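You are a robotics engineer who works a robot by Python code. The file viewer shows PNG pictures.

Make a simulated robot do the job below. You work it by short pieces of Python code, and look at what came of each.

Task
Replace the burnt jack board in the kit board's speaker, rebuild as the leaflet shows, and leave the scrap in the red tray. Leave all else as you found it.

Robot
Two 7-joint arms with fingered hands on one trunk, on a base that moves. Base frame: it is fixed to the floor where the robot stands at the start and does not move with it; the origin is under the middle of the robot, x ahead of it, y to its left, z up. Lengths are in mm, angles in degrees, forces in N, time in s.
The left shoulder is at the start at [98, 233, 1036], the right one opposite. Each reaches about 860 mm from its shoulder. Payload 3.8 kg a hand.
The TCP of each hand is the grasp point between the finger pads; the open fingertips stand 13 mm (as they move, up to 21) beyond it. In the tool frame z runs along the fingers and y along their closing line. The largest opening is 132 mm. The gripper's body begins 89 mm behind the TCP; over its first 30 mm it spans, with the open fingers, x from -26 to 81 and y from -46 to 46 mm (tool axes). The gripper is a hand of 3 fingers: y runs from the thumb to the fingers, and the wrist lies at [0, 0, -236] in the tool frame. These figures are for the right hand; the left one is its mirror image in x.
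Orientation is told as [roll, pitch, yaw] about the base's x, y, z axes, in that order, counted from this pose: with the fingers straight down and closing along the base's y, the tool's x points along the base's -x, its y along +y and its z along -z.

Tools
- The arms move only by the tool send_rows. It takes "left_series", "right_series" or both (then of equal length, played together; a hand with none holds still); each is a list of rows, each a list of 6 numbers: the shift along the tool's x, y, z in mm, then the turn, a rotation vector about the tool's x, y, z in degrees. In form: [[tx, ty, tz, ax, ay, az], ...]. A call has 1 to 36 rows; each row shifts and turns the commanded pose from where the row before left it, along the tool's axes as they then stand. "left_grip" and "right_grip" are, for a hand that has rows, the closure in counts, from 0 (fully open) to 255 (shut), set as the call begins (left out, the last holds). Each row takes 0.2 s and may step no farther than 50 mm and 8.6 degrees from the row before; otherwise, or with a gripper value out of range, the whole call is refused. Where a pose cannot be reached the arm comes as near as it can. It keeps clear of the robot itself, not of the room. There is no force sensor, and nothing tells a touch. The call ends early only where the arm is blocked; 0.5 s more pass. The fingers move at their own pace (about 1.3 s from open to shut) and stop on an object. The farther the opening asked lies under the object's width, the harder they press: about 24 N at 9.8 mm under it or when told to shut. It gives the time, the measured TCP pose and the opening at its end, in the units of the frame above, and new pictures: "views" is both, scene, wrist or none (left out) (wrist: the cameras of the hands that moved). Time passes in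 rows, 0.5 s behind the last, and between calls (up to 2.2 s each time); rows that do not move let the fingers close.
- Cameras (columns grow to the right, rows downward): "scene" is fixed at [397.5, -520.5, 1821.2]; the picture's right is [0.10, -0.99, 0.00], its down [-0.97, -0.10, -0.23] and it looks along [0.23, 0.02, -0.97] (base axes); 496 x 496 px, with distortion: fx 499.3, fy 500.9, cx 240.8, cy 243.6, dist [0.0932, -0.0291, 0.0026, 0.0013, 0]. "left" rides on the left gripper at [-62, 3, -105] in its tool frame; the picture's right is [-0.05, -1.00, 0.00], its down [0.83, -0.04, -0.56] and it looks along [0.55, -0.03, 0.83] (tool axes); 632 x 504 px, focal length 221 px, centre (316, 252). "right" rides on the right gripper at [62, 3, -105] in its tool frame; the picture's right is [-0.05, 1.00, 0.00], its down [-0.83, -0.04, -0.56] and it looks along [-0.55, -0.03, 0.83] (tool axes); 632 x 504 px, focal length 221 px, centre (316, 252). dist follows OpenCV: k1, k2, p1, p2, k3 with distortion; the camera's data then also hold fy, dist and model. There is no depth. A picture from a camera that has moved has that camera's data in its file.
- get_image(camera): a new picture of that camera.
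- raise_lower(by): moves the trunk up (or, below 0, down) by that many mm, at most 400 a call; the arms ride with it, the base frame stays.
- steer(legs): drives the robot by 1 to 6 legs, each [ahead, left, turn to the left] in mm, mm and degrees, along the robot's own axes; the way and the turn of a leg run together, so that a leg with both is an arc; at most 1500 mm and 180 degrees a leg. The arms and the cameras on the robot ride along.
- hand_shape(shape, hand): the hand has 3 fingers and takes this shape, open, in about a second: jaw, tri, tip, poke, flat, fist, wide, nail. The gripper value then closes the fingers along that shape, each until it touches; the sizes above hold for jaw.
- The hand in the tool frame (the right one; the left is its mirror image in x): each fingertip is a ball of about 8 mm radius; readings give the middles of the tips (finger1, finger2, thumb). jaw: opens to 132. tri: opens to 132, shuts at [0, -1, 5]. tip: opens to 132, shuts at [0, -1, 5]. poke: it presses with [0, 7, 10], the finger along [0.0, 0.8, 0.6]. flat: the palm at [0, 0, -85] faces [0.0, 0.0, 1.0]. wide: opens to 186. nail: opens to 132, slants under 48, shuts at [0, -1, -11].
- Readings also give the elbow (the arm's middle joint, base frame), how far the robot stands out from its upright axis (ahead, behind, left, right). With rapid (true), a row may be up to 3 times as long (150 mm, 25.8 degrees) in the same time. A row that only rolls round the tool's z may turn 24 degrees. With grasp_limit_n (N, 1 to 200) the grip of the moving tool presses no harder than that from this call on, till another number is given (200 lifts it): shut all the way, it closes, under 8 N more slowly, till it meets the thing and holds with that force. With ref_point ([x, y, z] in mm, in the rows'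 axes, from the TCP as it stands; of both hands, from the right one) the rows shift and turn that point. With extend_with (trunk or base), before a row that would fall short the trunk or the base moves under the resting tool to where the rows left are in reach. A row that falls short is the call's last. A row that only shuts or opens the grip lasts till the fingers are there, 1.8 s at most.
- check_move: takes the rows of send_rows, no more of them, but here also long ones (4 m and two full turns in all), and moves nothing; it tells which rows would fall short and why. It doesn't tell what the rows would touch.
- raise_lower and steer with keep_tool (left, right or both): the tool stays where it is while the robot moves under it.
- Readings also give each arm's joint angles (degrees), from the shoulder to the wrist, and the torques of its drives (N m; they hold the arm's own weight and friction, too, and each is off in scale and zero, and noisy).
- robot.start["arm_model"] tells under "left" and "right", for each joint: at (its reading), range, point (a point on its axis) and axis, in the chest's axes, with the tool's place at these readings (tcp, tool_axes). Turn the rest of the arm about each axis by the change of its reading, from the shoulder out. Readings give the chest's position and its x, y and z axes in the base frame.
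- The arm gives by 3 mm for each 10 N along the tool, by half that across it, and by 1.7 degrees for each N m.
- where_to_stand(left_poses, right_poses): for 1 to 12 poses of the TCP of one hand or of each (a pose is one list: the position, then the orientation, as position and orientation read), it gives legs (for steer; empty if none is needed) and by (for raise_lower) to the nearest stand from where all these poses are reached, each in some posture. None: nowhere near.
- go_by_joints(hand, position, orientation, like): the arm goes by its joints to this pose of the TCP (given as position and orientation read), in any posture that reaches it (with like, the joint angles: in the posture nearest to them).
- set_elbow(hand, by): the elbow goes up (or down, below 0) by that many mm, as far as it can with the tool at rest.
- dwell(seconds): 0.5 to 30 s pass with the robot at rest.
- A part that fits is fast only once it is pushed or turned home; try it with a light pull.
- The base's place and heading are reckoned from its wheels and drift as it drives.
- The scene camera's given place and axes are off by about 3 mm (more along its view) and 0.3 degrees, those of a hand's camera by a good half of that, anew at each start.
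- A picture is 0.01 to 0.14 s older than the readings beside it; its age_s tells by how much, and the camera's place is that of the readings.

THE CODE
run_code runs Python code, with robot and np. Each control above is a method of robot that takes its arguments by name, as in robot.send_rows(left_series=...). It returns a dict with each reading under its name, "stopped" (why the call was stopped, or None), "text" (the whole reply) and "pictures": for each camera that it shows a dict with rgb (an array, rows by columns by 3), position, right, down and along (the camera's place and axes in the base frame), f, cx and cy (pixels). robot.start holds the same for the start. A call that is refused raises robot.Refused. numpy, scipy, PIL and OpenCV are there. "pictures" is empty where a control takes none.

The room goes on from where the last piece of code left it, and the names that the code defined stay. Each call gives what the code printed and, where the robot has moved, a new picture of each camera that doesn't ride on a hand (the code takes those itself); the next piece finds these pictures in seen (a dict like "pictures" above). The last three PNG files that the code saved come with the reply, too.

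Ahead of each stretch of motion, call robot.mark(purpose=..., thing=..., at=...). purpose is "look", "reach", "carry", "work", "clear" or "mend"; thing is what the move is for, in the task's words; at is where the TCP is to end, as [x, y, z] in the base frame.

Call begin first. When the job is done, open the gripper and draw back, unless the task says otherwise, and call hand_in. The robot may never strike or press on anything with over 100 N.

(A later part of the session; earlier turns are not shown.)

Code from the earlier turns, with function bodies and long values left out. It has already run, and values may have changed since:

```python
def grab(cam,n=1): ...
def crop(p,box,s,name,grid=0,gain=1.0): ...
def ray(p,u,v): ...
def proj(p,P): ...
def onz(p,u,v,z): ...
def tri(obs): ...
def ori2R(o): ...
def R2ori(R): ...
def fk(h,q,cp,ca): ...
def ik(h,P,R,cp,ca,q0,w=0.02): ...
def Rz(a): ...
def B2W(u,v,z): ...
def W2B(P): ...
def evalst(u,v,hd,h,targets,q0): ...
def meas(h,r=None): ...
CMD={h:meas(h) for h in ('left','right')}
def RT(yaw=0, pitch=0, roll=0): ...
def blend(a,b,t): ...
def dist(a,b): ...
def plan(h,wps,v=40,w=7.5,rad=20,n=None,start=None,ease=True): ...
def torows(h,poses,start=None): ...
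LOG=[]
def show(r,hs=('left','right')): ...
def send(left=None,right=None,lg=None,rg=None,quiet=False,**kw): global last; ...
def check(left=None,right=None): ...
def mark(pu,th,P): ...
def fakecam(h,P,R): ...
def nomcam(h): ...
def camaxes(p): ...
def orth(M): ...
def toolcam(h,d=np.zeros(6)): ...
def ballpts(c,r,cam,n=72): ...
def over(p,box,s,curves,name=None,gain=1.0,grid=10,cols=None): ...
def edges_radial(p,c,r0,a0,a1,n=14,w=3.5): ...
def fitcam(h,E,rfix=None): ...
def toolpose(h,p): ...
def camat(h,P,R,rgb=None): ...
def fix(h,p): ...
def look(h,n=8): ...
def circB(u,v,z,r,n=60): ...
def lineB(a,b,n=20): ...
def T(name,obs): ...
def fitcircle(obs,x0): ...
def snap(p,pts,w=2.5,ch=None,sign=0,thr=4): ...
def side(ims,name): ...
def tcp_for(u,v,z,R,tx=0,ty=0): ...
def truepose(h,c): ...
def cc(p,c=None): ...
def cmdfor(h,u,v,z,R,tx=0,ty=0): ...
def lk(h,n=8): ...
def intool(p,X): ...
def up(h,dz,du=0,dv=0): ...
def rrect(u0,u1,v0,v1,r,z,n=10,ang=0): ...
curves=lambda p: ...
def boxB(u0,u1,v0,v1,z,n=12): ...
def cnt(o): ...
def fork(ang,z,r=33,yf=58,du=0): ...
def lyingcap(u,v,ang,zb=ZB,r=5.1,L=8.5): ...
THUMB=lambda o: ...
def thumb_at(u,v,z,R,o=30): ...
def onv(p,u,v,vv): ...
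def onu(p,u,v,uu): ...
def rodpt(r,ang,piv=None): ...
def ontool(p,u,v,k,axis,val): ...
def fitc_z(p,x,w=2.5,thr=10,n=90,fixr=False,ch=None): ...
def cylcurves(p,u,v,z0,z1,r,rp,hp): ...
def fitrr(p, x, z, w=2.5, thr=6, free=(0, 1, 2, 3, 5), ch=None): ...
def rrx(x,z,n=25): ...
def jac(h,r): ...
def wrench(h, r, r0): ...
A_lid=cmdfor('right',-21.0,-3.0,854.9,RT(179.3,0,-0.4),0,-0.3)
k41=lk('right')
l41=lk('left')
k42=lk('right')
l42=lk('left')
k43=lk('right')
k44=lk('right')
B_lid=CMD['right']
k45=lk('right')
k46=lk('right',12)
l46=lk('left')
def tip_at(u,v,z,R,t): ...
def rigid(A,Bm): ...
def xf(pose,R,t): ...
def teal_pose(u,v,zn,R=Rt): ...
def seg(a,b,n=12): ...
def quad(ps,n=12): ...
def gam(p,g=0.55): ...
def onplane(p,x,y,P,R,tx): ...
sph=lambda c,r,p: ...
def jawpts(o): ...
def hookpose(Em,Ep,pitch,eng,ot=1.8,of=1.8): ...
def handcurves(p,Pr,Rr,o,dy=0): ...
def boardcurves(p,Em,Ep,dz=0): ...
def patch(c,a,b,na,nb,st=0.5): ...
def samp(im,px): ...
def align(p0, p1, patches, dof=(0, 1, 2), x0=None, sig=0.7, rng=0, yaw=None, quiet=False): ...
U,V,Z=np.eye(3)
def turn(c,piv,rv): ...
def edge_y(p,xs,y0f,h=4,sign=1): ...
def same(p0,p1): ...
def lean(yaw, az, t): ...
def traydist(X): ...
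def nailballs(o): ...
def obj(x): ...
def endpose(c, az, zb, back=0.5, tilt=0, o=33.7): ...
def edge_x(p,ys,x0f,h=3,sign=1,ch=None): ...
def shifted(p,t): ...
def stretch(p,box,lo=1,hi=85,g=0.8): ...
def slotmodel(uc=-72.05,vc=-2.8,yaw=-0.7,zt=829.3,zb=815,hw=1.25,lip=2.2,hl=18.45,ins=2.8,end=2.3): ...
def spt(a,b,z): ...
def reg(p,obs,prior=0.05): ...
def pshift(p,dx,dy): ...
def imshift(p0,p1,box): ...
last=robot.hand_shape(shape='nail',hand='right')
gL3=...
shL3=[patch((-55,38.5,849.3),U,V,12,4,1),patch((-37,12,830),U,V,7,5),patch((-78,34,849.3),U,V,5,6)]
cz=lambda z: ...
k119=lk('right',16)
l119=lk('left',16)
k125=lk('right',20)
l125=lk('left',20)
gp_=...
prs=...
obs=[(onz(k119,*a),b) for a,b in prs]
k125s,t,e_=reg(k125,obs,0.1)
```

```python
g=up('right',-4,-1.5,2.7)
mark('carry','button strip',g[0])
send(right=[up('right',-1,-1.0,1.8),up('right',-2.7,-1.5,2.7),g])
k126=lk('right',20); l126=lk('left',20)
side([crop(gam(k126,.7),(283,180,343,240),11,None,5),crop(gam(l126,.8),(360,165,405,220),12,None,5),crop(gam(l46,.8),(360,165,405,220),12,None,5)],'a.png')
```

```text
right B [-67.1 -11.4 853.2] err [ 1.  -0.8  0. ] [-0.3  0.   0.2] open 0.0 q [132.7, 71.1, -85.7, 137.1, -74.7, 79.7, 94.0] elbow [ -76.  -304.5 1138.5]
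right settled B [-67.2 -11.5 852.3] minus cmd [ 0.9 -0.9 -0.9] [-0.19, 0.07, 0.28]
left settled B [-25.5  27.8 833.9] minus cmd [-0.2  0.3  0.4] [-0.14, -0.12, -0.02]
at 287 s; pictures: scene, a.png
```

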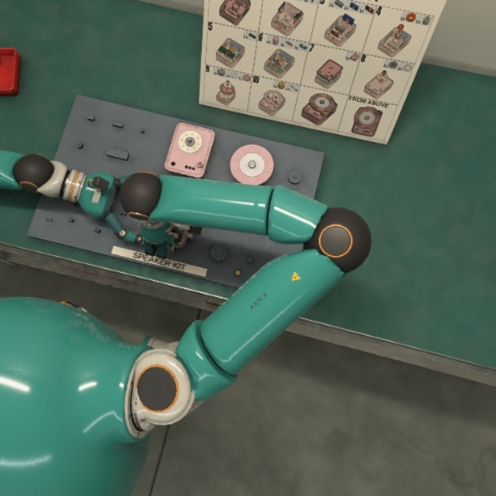

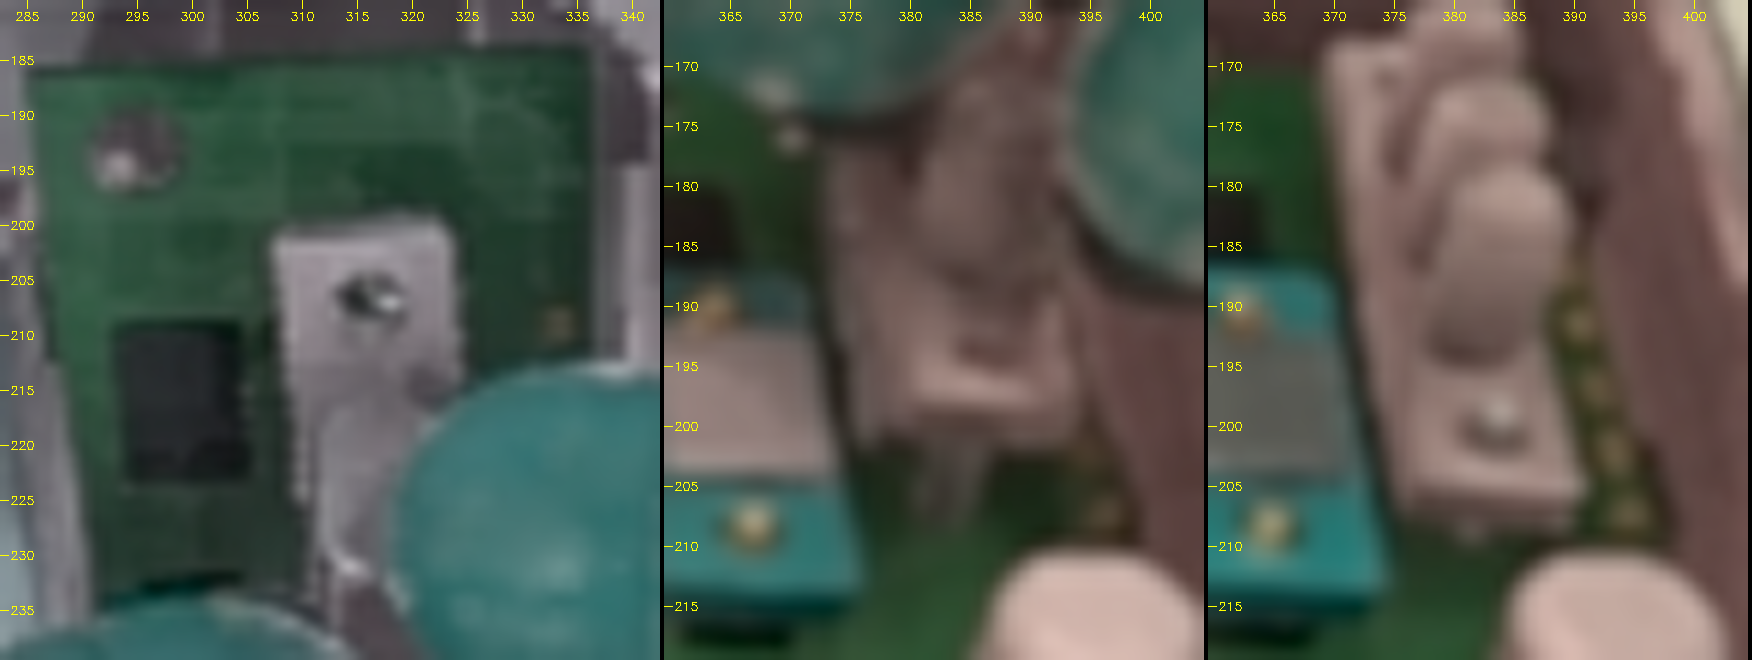

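```python
r0=last
mark('work','button strip',up('right',-4.5)[0])
send(right=[up('right',z,-0.55,0.1) for z in (-0.7,-1.8,-3.0,-3.9,-4.5)]); print(last['right_fingertips'],wrench('right',last,r0))
k127=lk('right',20); l127=lk('left',20)
side([crop(gam(k127,.7),(283,180,343,240),11,None,5),crop(gam(l127,.8),(360,165,405,220),12,None,5),crop(gam(l46,.8),(360,165,405,220),12,None,5)],'a.png')
```

```text
right B [-66.3 -11.1 850.3] err [ 2.4 -0.6  1.6] [-0.3  0.   0.2] open 0.0 q [132.2, 70.9, -85.9, 137.4, -75.6, 79.4, 94.3] elbow [ -74.9 -303.8 1132.5]
[[11.9, 7.1, -10.5], [-12.1, 7.2, -10.9], [-0.1, -9.9, -12.1]] [  0.   -0.2   1.  -42.6 103.4  14.4]
right settled B [-67.4 -11.1 849.7] minus cmd [ 1.3 -0.6  1. ] [-0.11, 0.06, 0.33]
left settled B [-25.5  27.8 833.9] minus cmd [-0.2  0.3  0.4] [-0.14, -0.12, -0.02]
at 288 s; pictures: scene, a.png
```

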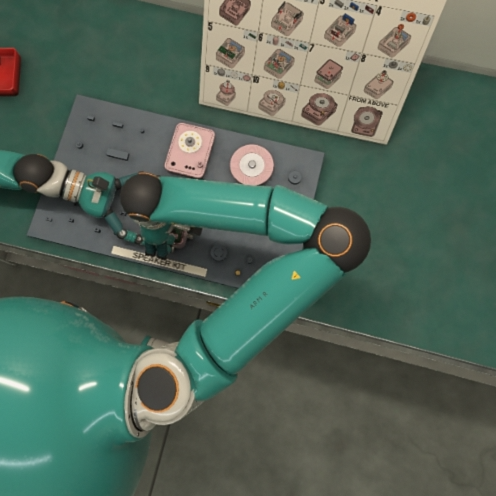

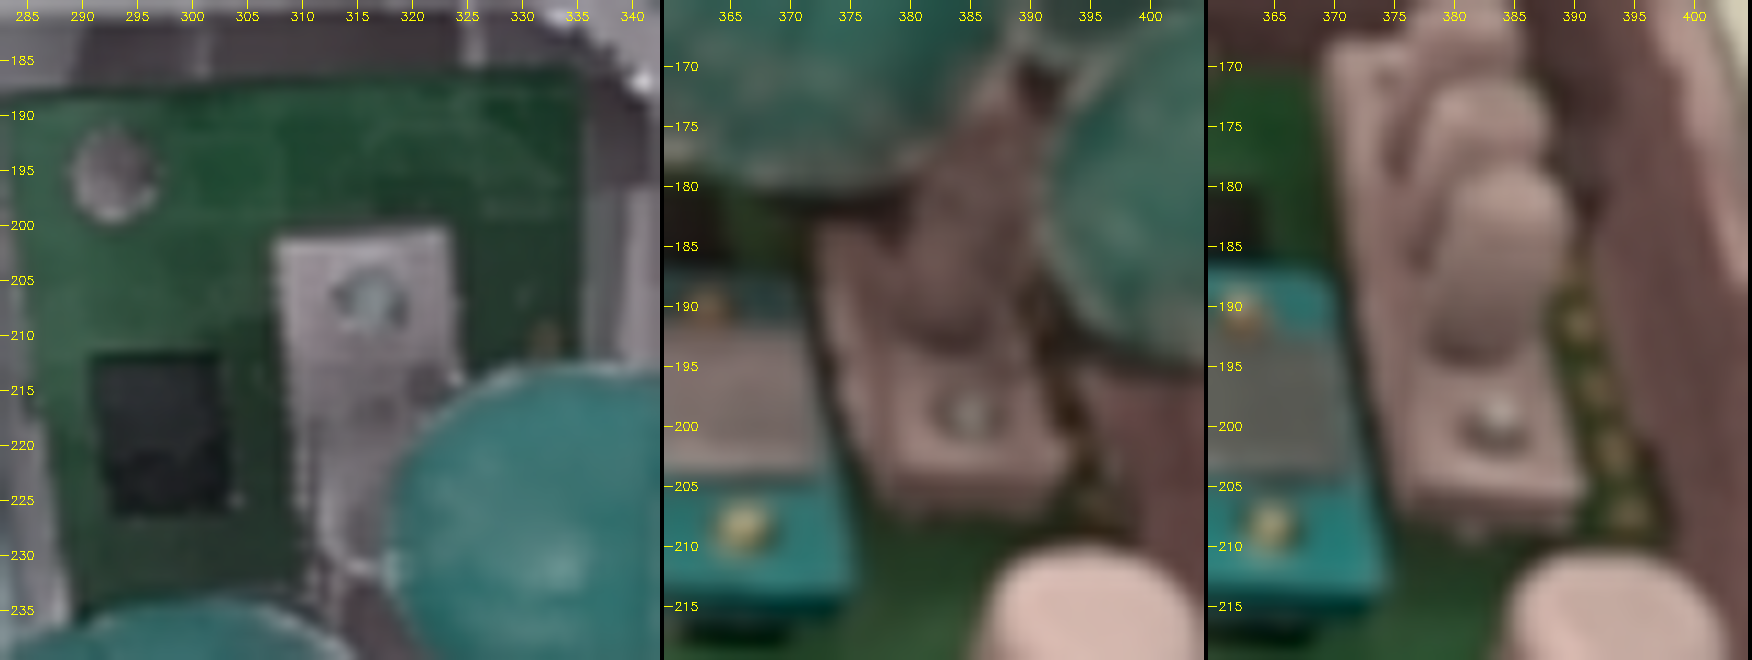

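```python
mark('clear','button strip',up('right',30)[0])
send(right=[up('right',-0.8)],quiet=True)
send(right=[CMD['right'],CMD['right'],up('right',3),up('right',12),up('right',24,3,4),up('right',34,8,8)],rg=cnt(13))
k128=lk('right',20); l128=lk('left',20)
side([crop(gam(k128,.8),(296,150,376,260),7,None,10),crop(gam(l128,.8),(345,155,415,245),9,None,5),crop(gam(l46,.8),(345,155,415,245),9,None,5)],'a.png')
ims=[crop(gam(p,.9),(116,60,516,400),1.5,None) for p in (k41,k42,k43)]
side(ims,'b.png')
for nm in ('k39','k40','k41','k42','k43','k44','k45','k46'): print(nm,W2B(globals()[nm]['cmd'][0]))
```

```text
right B [-59.9  -4.1 882.2] err [ 0.7 -1.6  0.3] [-0.3  0.   0.2] open 12.2 q [137.2, 70.6, -84.6, 133.7, -69.4, 81.9, 91.8] elbow [ -77.3 -299.  1150.1]
right settled B [-59.4  -3.7 883.4] minus cmd [ 1.3 -1.2  1.5] [-0.05, -0.02, 0.21]
left settled B [-25.5  27.8 833.9] minus cmd [-0.2  0.3  0.4] [-0.13, -0.12, -0.03]
k39 [-21.8  -3.5 857.1]
k40 [-21.8  -3.5 863.1]
k41 [-21.3  -3.5 854.7]
k42 [-21.3  -3.5 860.2]
k43 [-21.3  -3.5 895.2]
k44 [131.7  -2.7 829.4]
k45 [131.7  -2.7 830.2]
k46 [-58.3  -3.2 884.8]
at 291 s; pictures: scene, a.png, b.png
```

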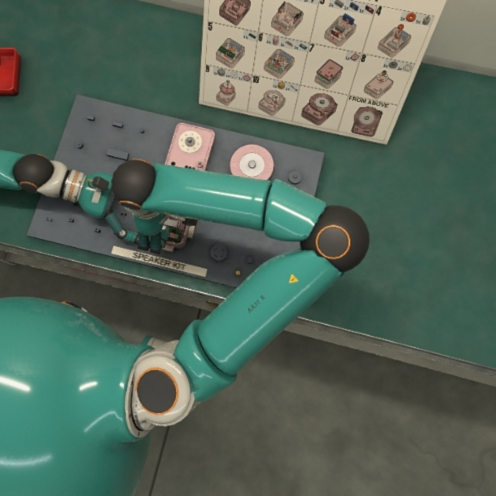

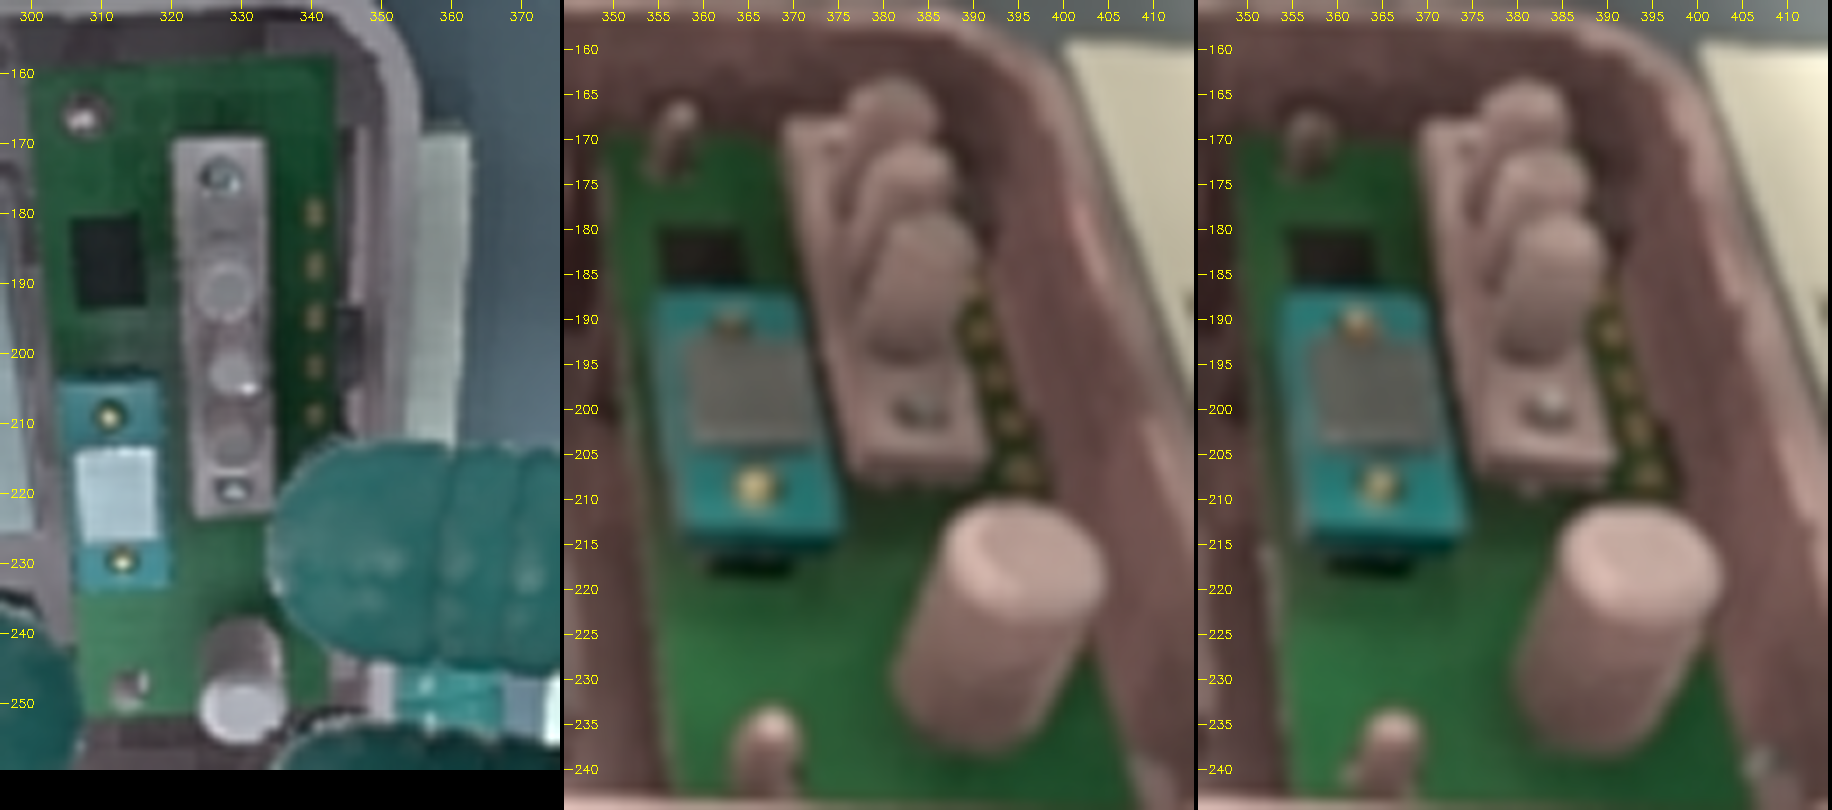

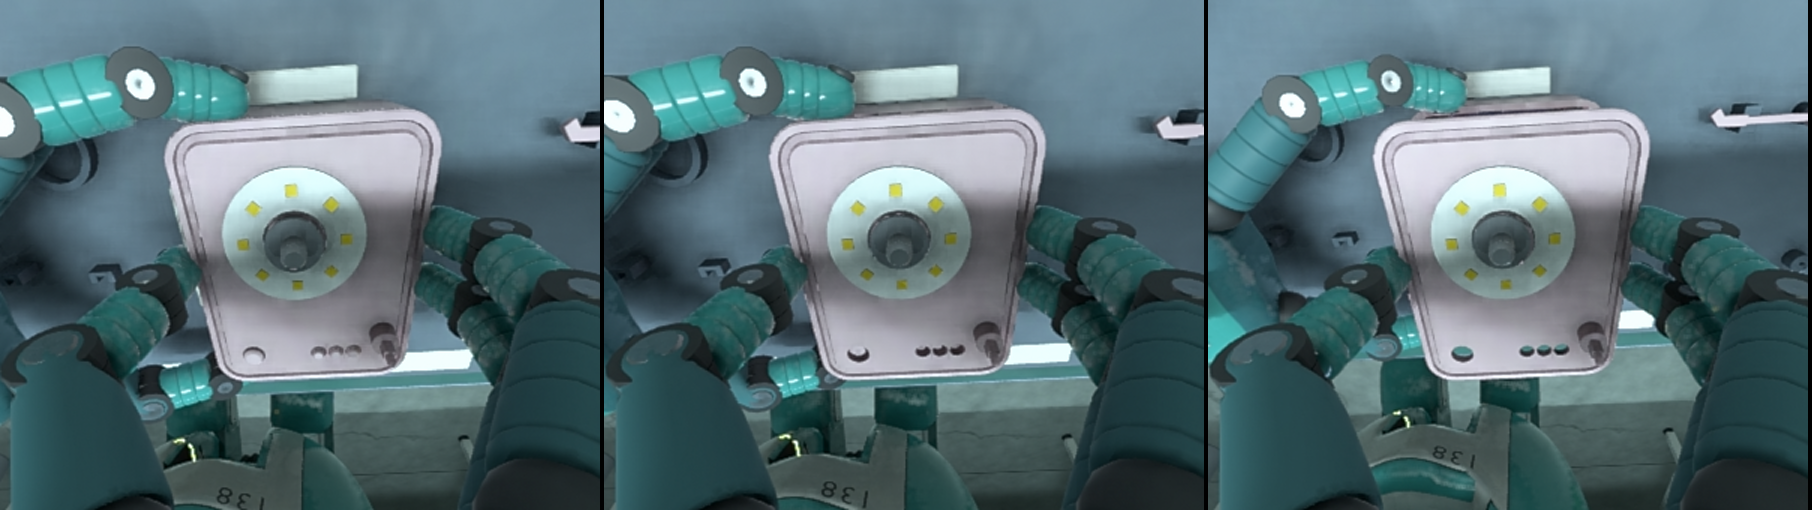

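```python
Rl=B_lid[1]
tT=[0,-58,12.4]
gp=tip_at(-53.5,1,846.3,Rl,tT)
mark('work','green board',gp[0])
last=robot.hand_shape(shape='jaw',hand='right')
c=CMD['right']
pl=plan('right',[((gp[0]+[0,0,28]),blend(c,gp,0.85)[1]),(gp[0]+[0,0,14],Rl),(gp[0]+[0,0,4],Rl)],v=20,w=8.3,rad=8)
print([W2B(P+R@tT).round().tolist() for P,R in pl])
send(right=pl,rg=cnt(98),grasp_limit_n=200); r0=last
l129=lk('left',6); k129=lk('right',6)
side([crop(gam(l129,.8),(320,130,430,250),7,None,10),crop(gam(k129,.8),(146,160,366,330),4,None,10)],'a.png')
```

```text
[[-2.0, -2.0, 870.0], [-3.0, 0.0, 870.0], [-4.0, 2.0, 871.0], [-7.0, 4.0, 871.0], [-10.0, 5.0, 872.0], [-15.0, 6.0, 873.0], [-20.0, 6.0, 873.0], [-26.0, 4.0, 874.0], [-33.0, 2.0, 874.0], [-40.0, 1.0, 872.0], [-48.0, 0.0, 866.0], [-53.0, 1.0, 856.0], [-53.0, 1.0, 851.0]]
right B [-52.8 -57.7 863.6] err [ 1.3 -0.6  0.1] [-0.2  0.1  0.1] open 96.0 q [124.6, 80.0, -76.7, 136.7, -74.1, 86.1, -4.5] elbow [-108.2 -349.  1118.7]
left settled B [-25.5  27.7 833.9] minus cmd [-0.2  0.3  0.4] [-0.15, -0.11, -0.03]
right settled B [-53.6 -57.8 864. ] minus cmd [ 0.4 -0.7  0.5] [-0.09, 0.19, 0.05]
at 295 s; pictures: scene, a.png
```

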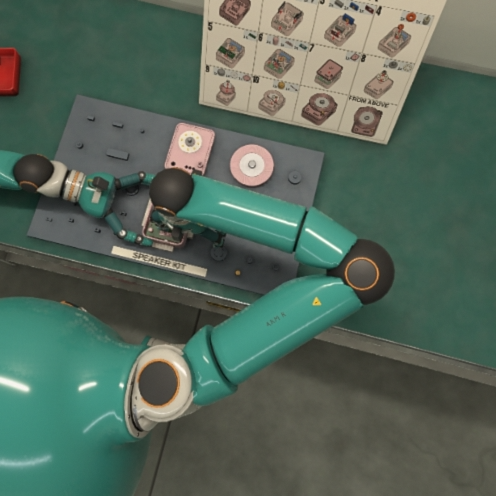

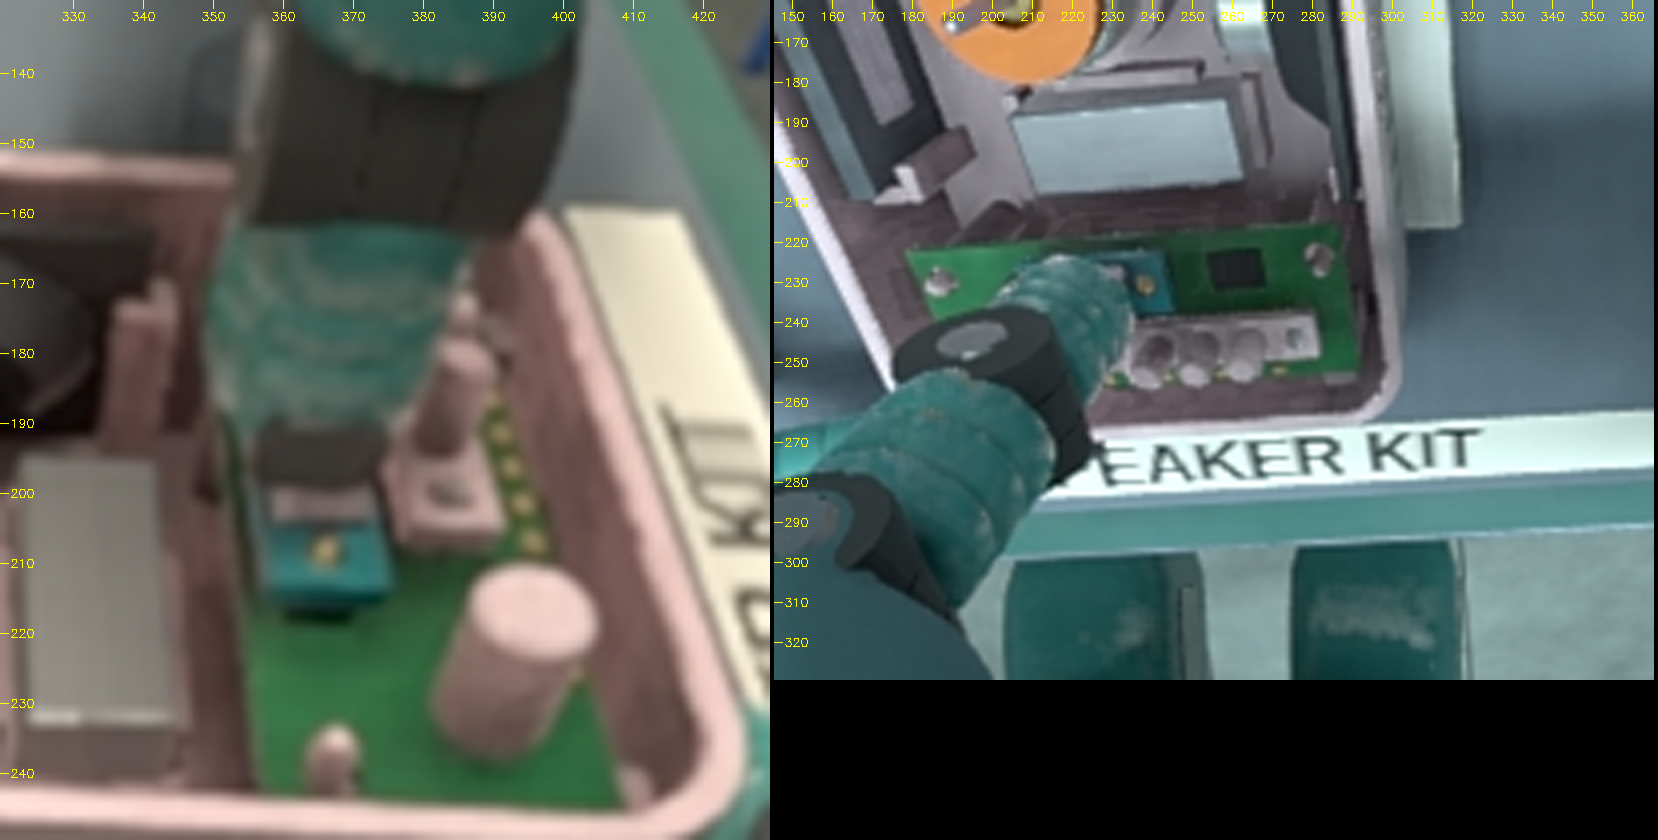

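```python
b=up('right',0,0.5,-2)
send(right=[(b[0]+[0,0,z],Rl) for z in (-2,-4.5,-7,-9.5,-12)]); print(wrench('right',last,r0),last['right_fingertips'])
l130=lk('left',10)
a=align(l128,l130,[gL3[0],gL3[3]],dof=(0,2)); b_=align(l128,l130,shL3,dof=(0,2))
crop(gam(l130,.8),(320,150,430,250),7,'a.png',10)
hov=(B_lid[0]+[0,0,22],Rl)
pl=plan('right',[(b[0]+[0,0,6],Rl),(B2W(-40,-50,892),Rl),(B2W(120,-6,890),Rl),hov],v=36,rad=30)
pl=[(b[0]+[0,0,-6],Rl)]+plan('right',[(b[0]+[0,0,12],Rl),(B2W(-40,-50,895),Rl),(B2W(125,-6,892),Rl),hov],v=36,rad=30,start=(b[0]+[0,0,-6],Rl))
mark('reach','lid',hov[0])
send(right=pl)
k131=lk('right',16); l131=lk('left',16)
a=align(l128,l131,gL3,dof=(0,2)); b_=align(l128,l131,shL3,dof=(0,2))
side([crop(gam(k45,.9),(176,90,476,350),3,None,20),crop(gam(k131,.9),(176,90,476,350),3,None,20)],'b.png')
```

```text
right B [-52.7 -58.5 859.2] err [0.8 0.6 7.7] [ 1.4 -0.1  0.3] open 95.3 q [123.0, 81.5, -76.5, 137.2, -75.1, 84.3, -5.8] elbow [-111.7 -354.8 1113.7]
[  -0.4    0.3  -14.3  -93.  -317.7  -63.3] [[11.5, 57.5, 5.1], [-12.2, 56.5, 4.7], [-0.3, -57.7, 4.9]]
left settled B [-25.8  28.1 833.9] minus cmd [-0.5  0.6  0.3] [-0.11, -0.13, -0.02]
shift [0.12, -0.0] ncc [0.98, 0.95]
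shift [0.24, -0.03] ncc [0.99, 0.92, 0.99]
right B [132.1  -2.7 852.7] err [0.4 0.  0.5] [-0.2  0.   0. ] open 98.4 q [124.5, 57.6, -81.8, 92.1, -79.0, 88.7, -27.1] elbow [ -27.6 -247.4 1094. ]
right settled B [132.3  -2.8 852.6] minus cmd [ 0.6 -0.1  0.4] [-0.18, 0.14, 0.0]
left settled B [-25.7  27.8 833.9] minus cmd [-0.4  0.3  0.4] [-0.13, -0.11, -0.07]
shift [0.1, 0.21] ncc [0.97, 0.91, 0.85, 0.88]
shift [0.02, 0.07] ncc [0.98, 0.91, 0.99]
at 298 s; pictures: scene, a.png, b.png
```

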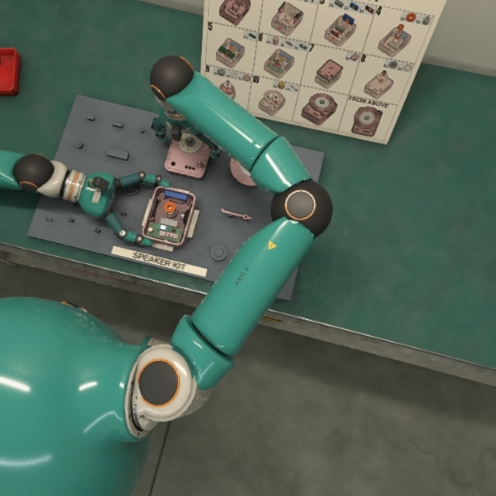

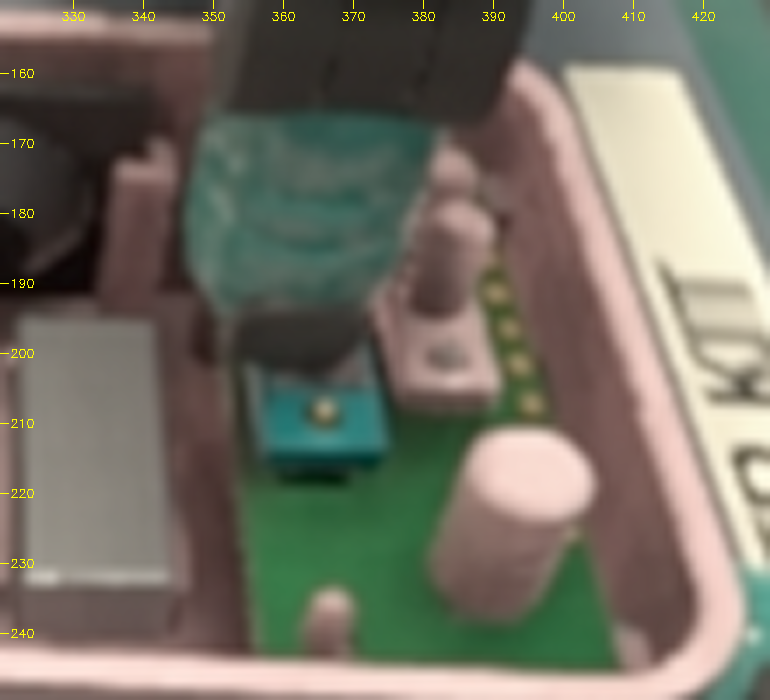

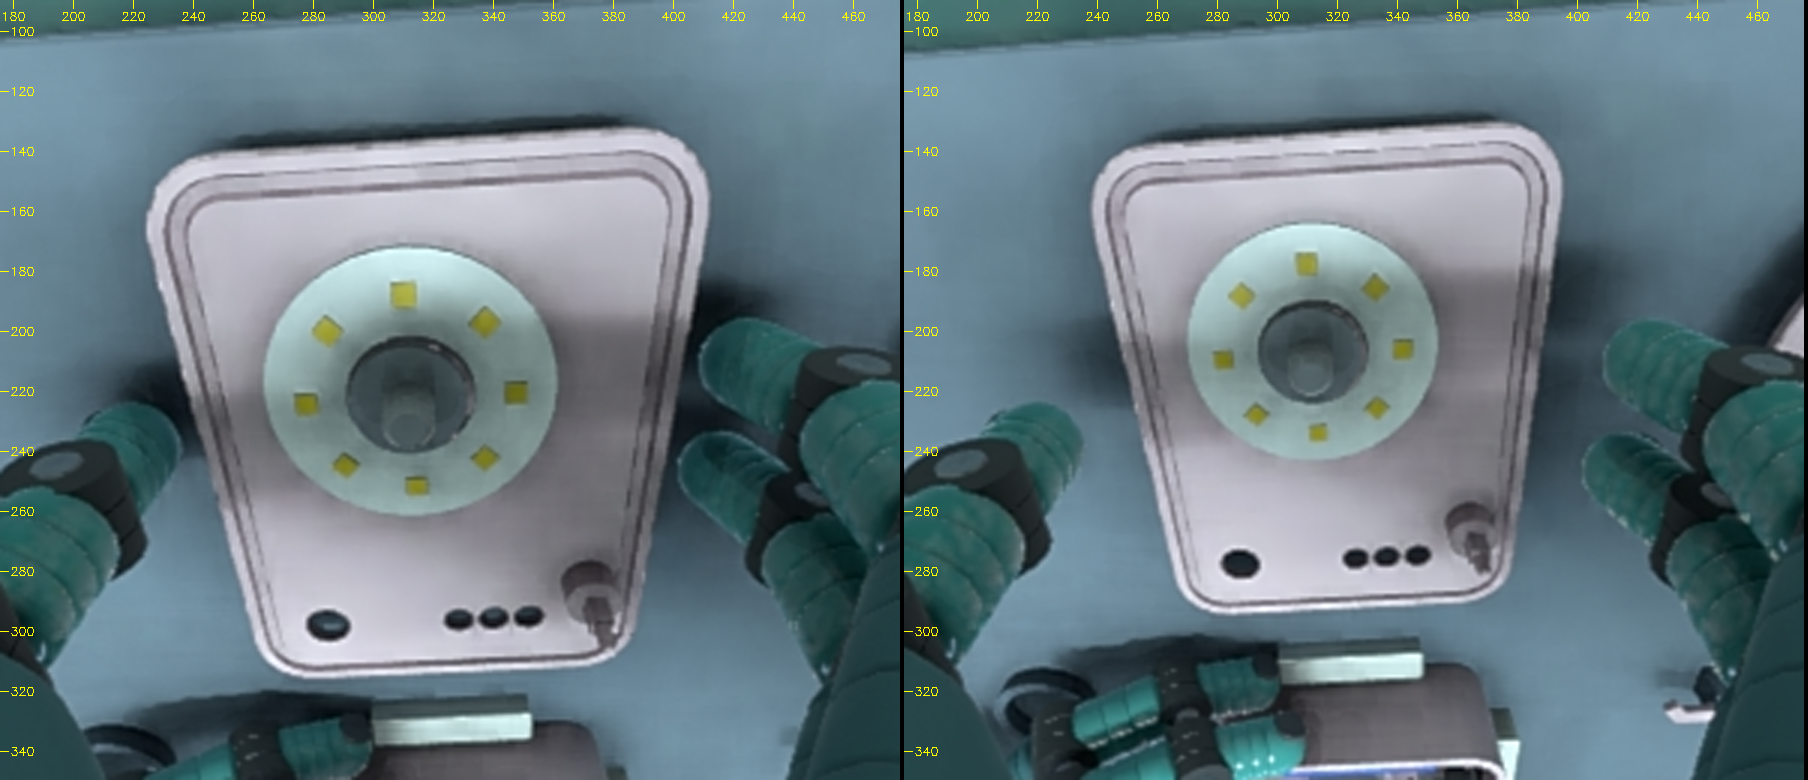

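```python
zl=828.3
ld=[patch((143,1,zl+1.5),U,V,29,29,1),patch((89,-3,zl),U,V,8,38,1),patch((178,-3,zl),U,V,8,44,1)]
x=align(k45,k131,ld,yaw=(131,-3,zl),rng=1)
side([crop(gam(k41,.8),(285,192,340,250),11,None,5),crop(gam(k45,.8),(285,192,340,250),11,None,5),crop(gam(k131,.8),(287,182,337,235),12,None,5)],'a.png')
side([crop(gam(l41,.8),(255,130,325,200),9,None,5),crop(gam(l42,.8),(255,120,325,190),9,None,5),crop(gam(l131,.8),(5,160,75,230),9,None,5)],'b.png')
```

```text
shift [-1.76, 0.59, -2.31, 0.25] ncc [0.97, 0.98, 0.99]
at 298 s; pictures: a.png, b.png
```

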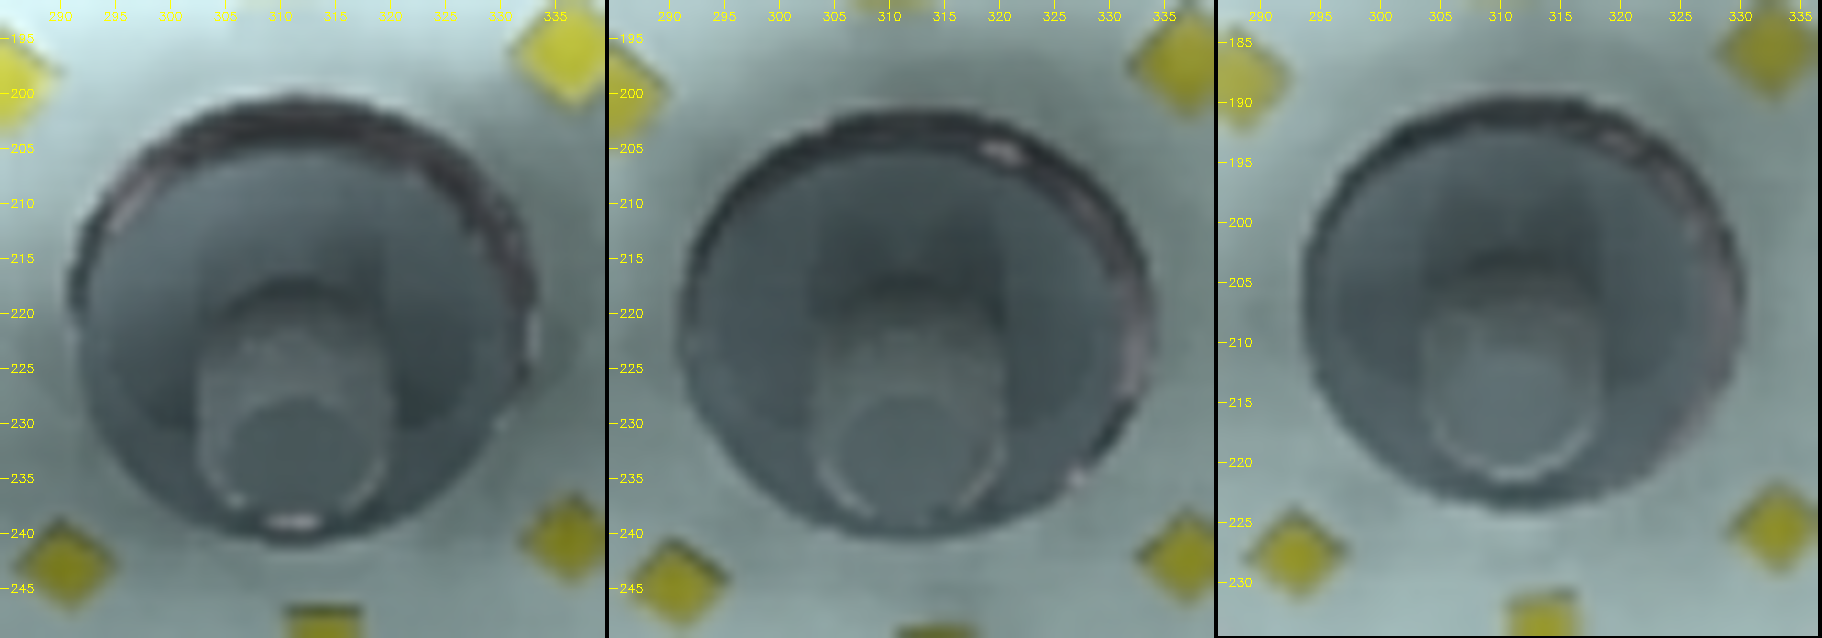

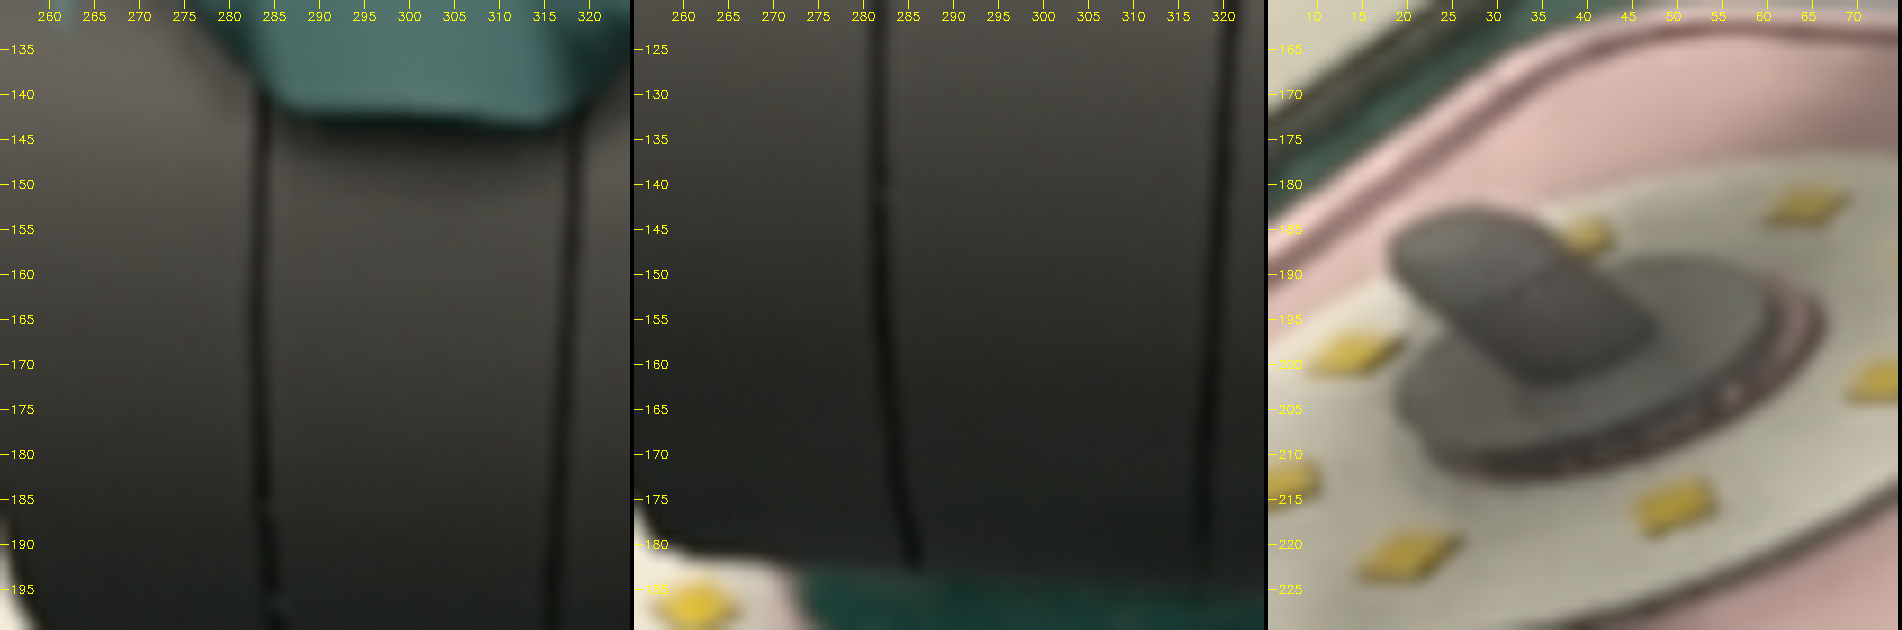

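```python
import inspect
print(W2B(CMD['right'][0]), W2B(B_lid[0]), W2B(A_lid[0]))
for n in range(26,50):
    k=globals().get('k%d'%n)
    if k is not None:
        print(n, np.round(W2B(k['cmd'][0]),1), [x for x in k.keys() if x not in('rgb','position','right','down','along','f','cx','cy','cmd')])
```

```text
[131.7  -2.7 852.2] [131.7  -2.7 830.2] [-21.3  -3.5 854.7]
26 [  12.  -130.9  837.8] ['h', 'P', 'R']
27 [  11.8 -130.3  820.2] ['h', 'P', 'R']
28 [  11.8 -130.3  820.2] ['h', 'P', 'R']
29 [   5. -105.  885.] ['h', 'P', 'R']
30 [-10.6   0.4 887.8] ['h', 'P', 'R']
31 [-10.2   2.6 863.8] ['h', 'P', 'R']
32 [-10.2   2.6 871.8] ['h', 'P', 'R']
33 [-10.2   2.6 926.8] ['h', 'P', 'R']
34 [  52. -130.  862.] ['h', 'P', 'R']
35 [ 124.8 -139.1  833.2] ['h', 'P', 'R']
36 [ 124.8 -139.1  832. ] ['h', 'P', 'R']
37 [ 124.8 -139.1  832. ] ['h', 'P', 'R']
38 [-22.3  -3.2 883.8] ['h', 'P', 'R']
39 [-21.8  -3.5 857.1] ['h', 'P', 'R']
40 [-21.8  -3.5 863.1] ['h', 'P', 'R']
41 [-21.3  -3.5 854.7] ['h', 'P', 'R']
42 [-21.3  -3.5 860.2] ['h', 'P', 'R']
43 [-21.3  -3.5 895.2] ['h', 'P', 'R']
44 [131.7  -2.7 829.4] ['h', 'P', 'R']
45 [131.7  -2.7 830.2] ['h', 'P', 'R']
46 [-58.3  -3.2 884.8] ['h', 'P', 'R']
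47 [-87.8  21.3 840.9] ['h', 'P', 'R']
48 [-93.3  20.3 839.1] ['h', 'P', 'R']
49 [-96.3  20.3 843.1] ['h', 'P', 'R']
at 298 s; pictures: none, as the robot has not moved
```

```python
side([gam(k131,0.7) if not isinstance(gam(k131,0.7),dict) else gam(k131,0.7)['rgb'],k45['rgb'],k44['rgb']],'a.png')
side([k41['rgb'],k42['rgb'],k43['rgb']],'b.png')
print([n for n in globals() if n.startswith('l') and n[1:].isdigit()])
print(Rl-B_lid[1]); print(A_lid[1]-B_lid[1])
for i,(r,c) in enumerate(LOG):
    p=W2B(c['right'][0])
    if i<70: print(i,round(r['time'],1) if 'time' in r else '',np.round(p,1), r.get('right_opening'))
```

```text
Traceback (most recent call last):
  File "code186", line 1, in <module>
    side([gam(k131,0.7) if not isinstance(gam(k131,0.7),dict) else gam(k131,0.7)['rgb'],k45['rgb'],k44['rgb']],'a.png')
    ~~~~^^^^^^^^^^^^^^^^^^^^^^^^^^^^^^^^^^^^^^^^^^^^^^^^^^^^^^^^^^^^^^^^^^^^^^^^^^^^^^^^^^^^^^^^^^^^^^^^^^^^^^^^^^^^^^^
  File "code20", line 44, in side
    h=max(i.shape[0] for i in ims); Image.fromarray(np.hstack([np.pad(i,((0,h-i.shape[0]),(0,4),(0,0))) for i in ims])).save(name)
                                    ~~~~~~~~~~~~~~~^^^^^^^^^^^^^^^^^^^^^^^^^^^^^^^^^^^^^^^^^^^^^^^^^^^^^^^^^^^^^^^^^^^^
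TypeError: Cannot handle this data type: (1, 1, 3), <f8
at 298 s; pictures: none, as the robot has not moved
```

```python
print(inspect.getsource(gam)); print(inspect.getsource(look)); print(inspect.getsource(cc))
def u8(p): return np.clip(p['rgb'],0,255).astype(np.uint8)
side([u8(k131),u8(k45),u8(k44)],'a.png')
side([u8(k41),u8(k42),u8(k43)],'b.png')
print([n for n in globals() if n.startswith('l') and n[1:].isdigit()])
print(np.abs(Rl-B_lid[1]).max(),np.abs(A_lid[1]-B_lid[1]).max())
print(list(last.keys()))
for i,(r,c) in enumerate(LOG[:75]):
    p=W2B(c['right'][0])
    print(i,np.round(p,1), r.get('right_opening'))
```

```text
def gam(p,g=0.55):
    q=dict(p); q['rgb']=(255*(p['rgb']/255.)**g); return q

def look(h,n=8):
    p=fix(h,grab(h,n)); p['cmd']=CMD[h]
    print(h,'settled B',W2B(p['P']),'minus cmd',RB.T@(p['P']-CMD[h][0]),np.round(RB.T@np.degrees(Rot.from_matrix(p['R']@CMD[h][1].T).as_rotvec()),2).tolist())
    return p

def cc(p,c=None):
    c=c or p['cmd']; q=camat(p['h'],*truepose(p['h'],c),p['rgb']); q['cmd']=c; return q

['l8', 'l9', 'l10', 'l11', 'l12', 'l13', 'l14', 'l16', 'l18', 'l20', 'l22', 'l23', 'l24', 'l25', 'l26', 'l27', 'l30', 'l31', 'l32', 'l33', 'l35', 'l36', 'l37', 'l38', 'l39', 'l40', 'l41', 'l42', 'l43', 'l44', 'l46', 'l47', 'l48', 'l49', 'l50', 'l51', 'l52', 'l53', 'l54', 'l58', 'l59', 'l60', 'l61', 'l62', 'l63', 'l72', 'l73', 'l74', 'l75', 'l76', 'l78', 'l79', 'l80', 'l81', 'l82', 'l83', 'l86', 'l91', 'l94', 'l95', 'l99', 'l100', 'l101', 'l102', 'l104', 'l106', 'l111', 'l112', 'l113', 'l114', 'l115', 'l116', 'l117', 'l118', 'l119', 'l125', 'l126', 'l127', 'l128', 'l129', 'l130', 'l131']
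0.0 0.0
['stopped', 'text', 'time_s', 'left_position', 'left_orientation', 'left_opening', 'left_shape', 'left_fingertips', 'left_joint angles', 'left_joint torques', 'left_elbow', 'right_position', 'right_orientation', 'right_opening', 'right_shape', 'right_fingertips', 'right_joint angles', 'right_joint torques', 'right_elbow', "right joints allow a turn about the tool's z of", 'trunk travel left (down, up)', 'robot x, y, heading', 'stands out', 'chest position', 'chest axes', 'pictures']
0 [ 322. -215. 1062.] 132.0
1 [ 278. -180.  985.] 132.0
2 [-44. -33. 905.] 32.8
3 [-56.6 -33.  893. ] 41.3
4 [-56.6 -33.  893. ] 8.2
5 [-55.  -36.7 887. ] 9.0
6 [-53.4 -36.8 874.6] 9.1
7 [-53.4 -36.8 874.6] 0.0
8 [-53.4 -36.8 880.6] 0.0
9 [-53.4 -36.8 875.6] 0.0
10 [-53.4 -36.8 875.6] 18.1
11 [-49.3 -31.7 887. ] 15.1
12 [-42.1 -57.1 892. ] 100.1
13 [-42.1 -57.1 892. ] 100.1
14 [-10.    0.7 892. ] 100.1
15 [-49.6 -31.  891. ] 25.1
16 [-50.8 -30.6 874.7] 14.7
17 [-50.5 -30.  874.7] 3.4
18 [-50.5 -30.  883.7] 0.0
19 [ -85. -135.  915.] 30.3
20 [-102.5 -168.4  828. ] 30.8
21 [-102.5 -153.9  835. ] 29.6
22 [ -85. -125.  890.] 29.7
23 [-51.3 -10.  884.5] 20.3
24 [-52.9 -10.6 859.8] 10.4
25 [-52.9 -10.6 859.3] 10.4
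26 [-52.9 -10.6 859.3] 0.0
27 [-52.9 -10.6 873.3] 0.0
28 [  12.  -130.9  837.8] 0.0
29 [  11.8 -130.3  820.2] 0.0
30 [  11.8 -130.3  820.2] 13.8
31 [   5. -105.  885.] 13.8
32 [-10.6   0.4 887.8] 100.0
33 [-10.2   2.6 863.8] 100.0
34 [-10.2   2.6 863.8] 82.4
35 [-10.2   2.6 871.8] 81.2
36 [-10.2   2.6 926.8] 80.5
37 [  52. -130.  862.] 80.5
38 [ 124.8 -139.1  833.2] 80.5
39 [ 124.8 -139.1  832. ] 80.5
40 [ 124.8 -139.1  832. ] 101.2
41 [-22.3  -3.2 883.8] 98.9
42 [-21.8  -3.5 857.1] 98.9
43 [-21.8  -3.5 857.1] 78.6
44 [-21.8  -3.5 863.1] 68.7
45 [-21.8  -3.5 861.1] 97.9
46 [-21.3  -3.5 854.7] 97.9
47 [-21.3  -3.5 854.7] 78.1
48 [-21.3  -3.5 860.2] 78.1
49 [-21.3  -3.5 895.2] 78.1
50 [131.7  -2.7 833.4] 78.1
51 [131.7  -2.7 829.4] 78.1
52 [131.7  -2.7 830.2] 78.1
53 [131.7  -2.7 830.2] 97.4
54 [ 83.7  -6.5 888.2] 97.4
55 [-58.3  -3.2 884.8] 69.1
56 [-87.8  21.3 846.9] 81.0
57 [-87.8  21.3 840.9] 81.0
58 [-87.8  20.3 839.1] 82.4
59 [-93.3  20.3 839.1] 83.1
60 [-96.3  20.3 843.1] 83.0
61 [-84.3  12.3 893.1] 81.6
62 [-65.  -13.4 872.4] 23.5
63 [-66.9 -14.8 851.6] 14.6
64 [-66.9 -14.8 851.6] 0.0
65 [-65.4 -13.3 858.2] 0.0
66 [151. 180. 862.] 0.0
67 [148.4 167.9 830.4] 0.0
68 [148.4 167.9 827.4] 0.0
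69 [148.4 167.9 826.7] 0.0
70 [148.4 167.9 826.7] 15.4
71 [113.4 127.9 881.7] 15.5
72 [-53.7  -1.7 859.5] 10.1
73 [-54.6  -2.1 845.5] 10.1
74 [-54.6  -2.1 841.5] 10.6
at 298 s; pictures: a.png, b.png
```

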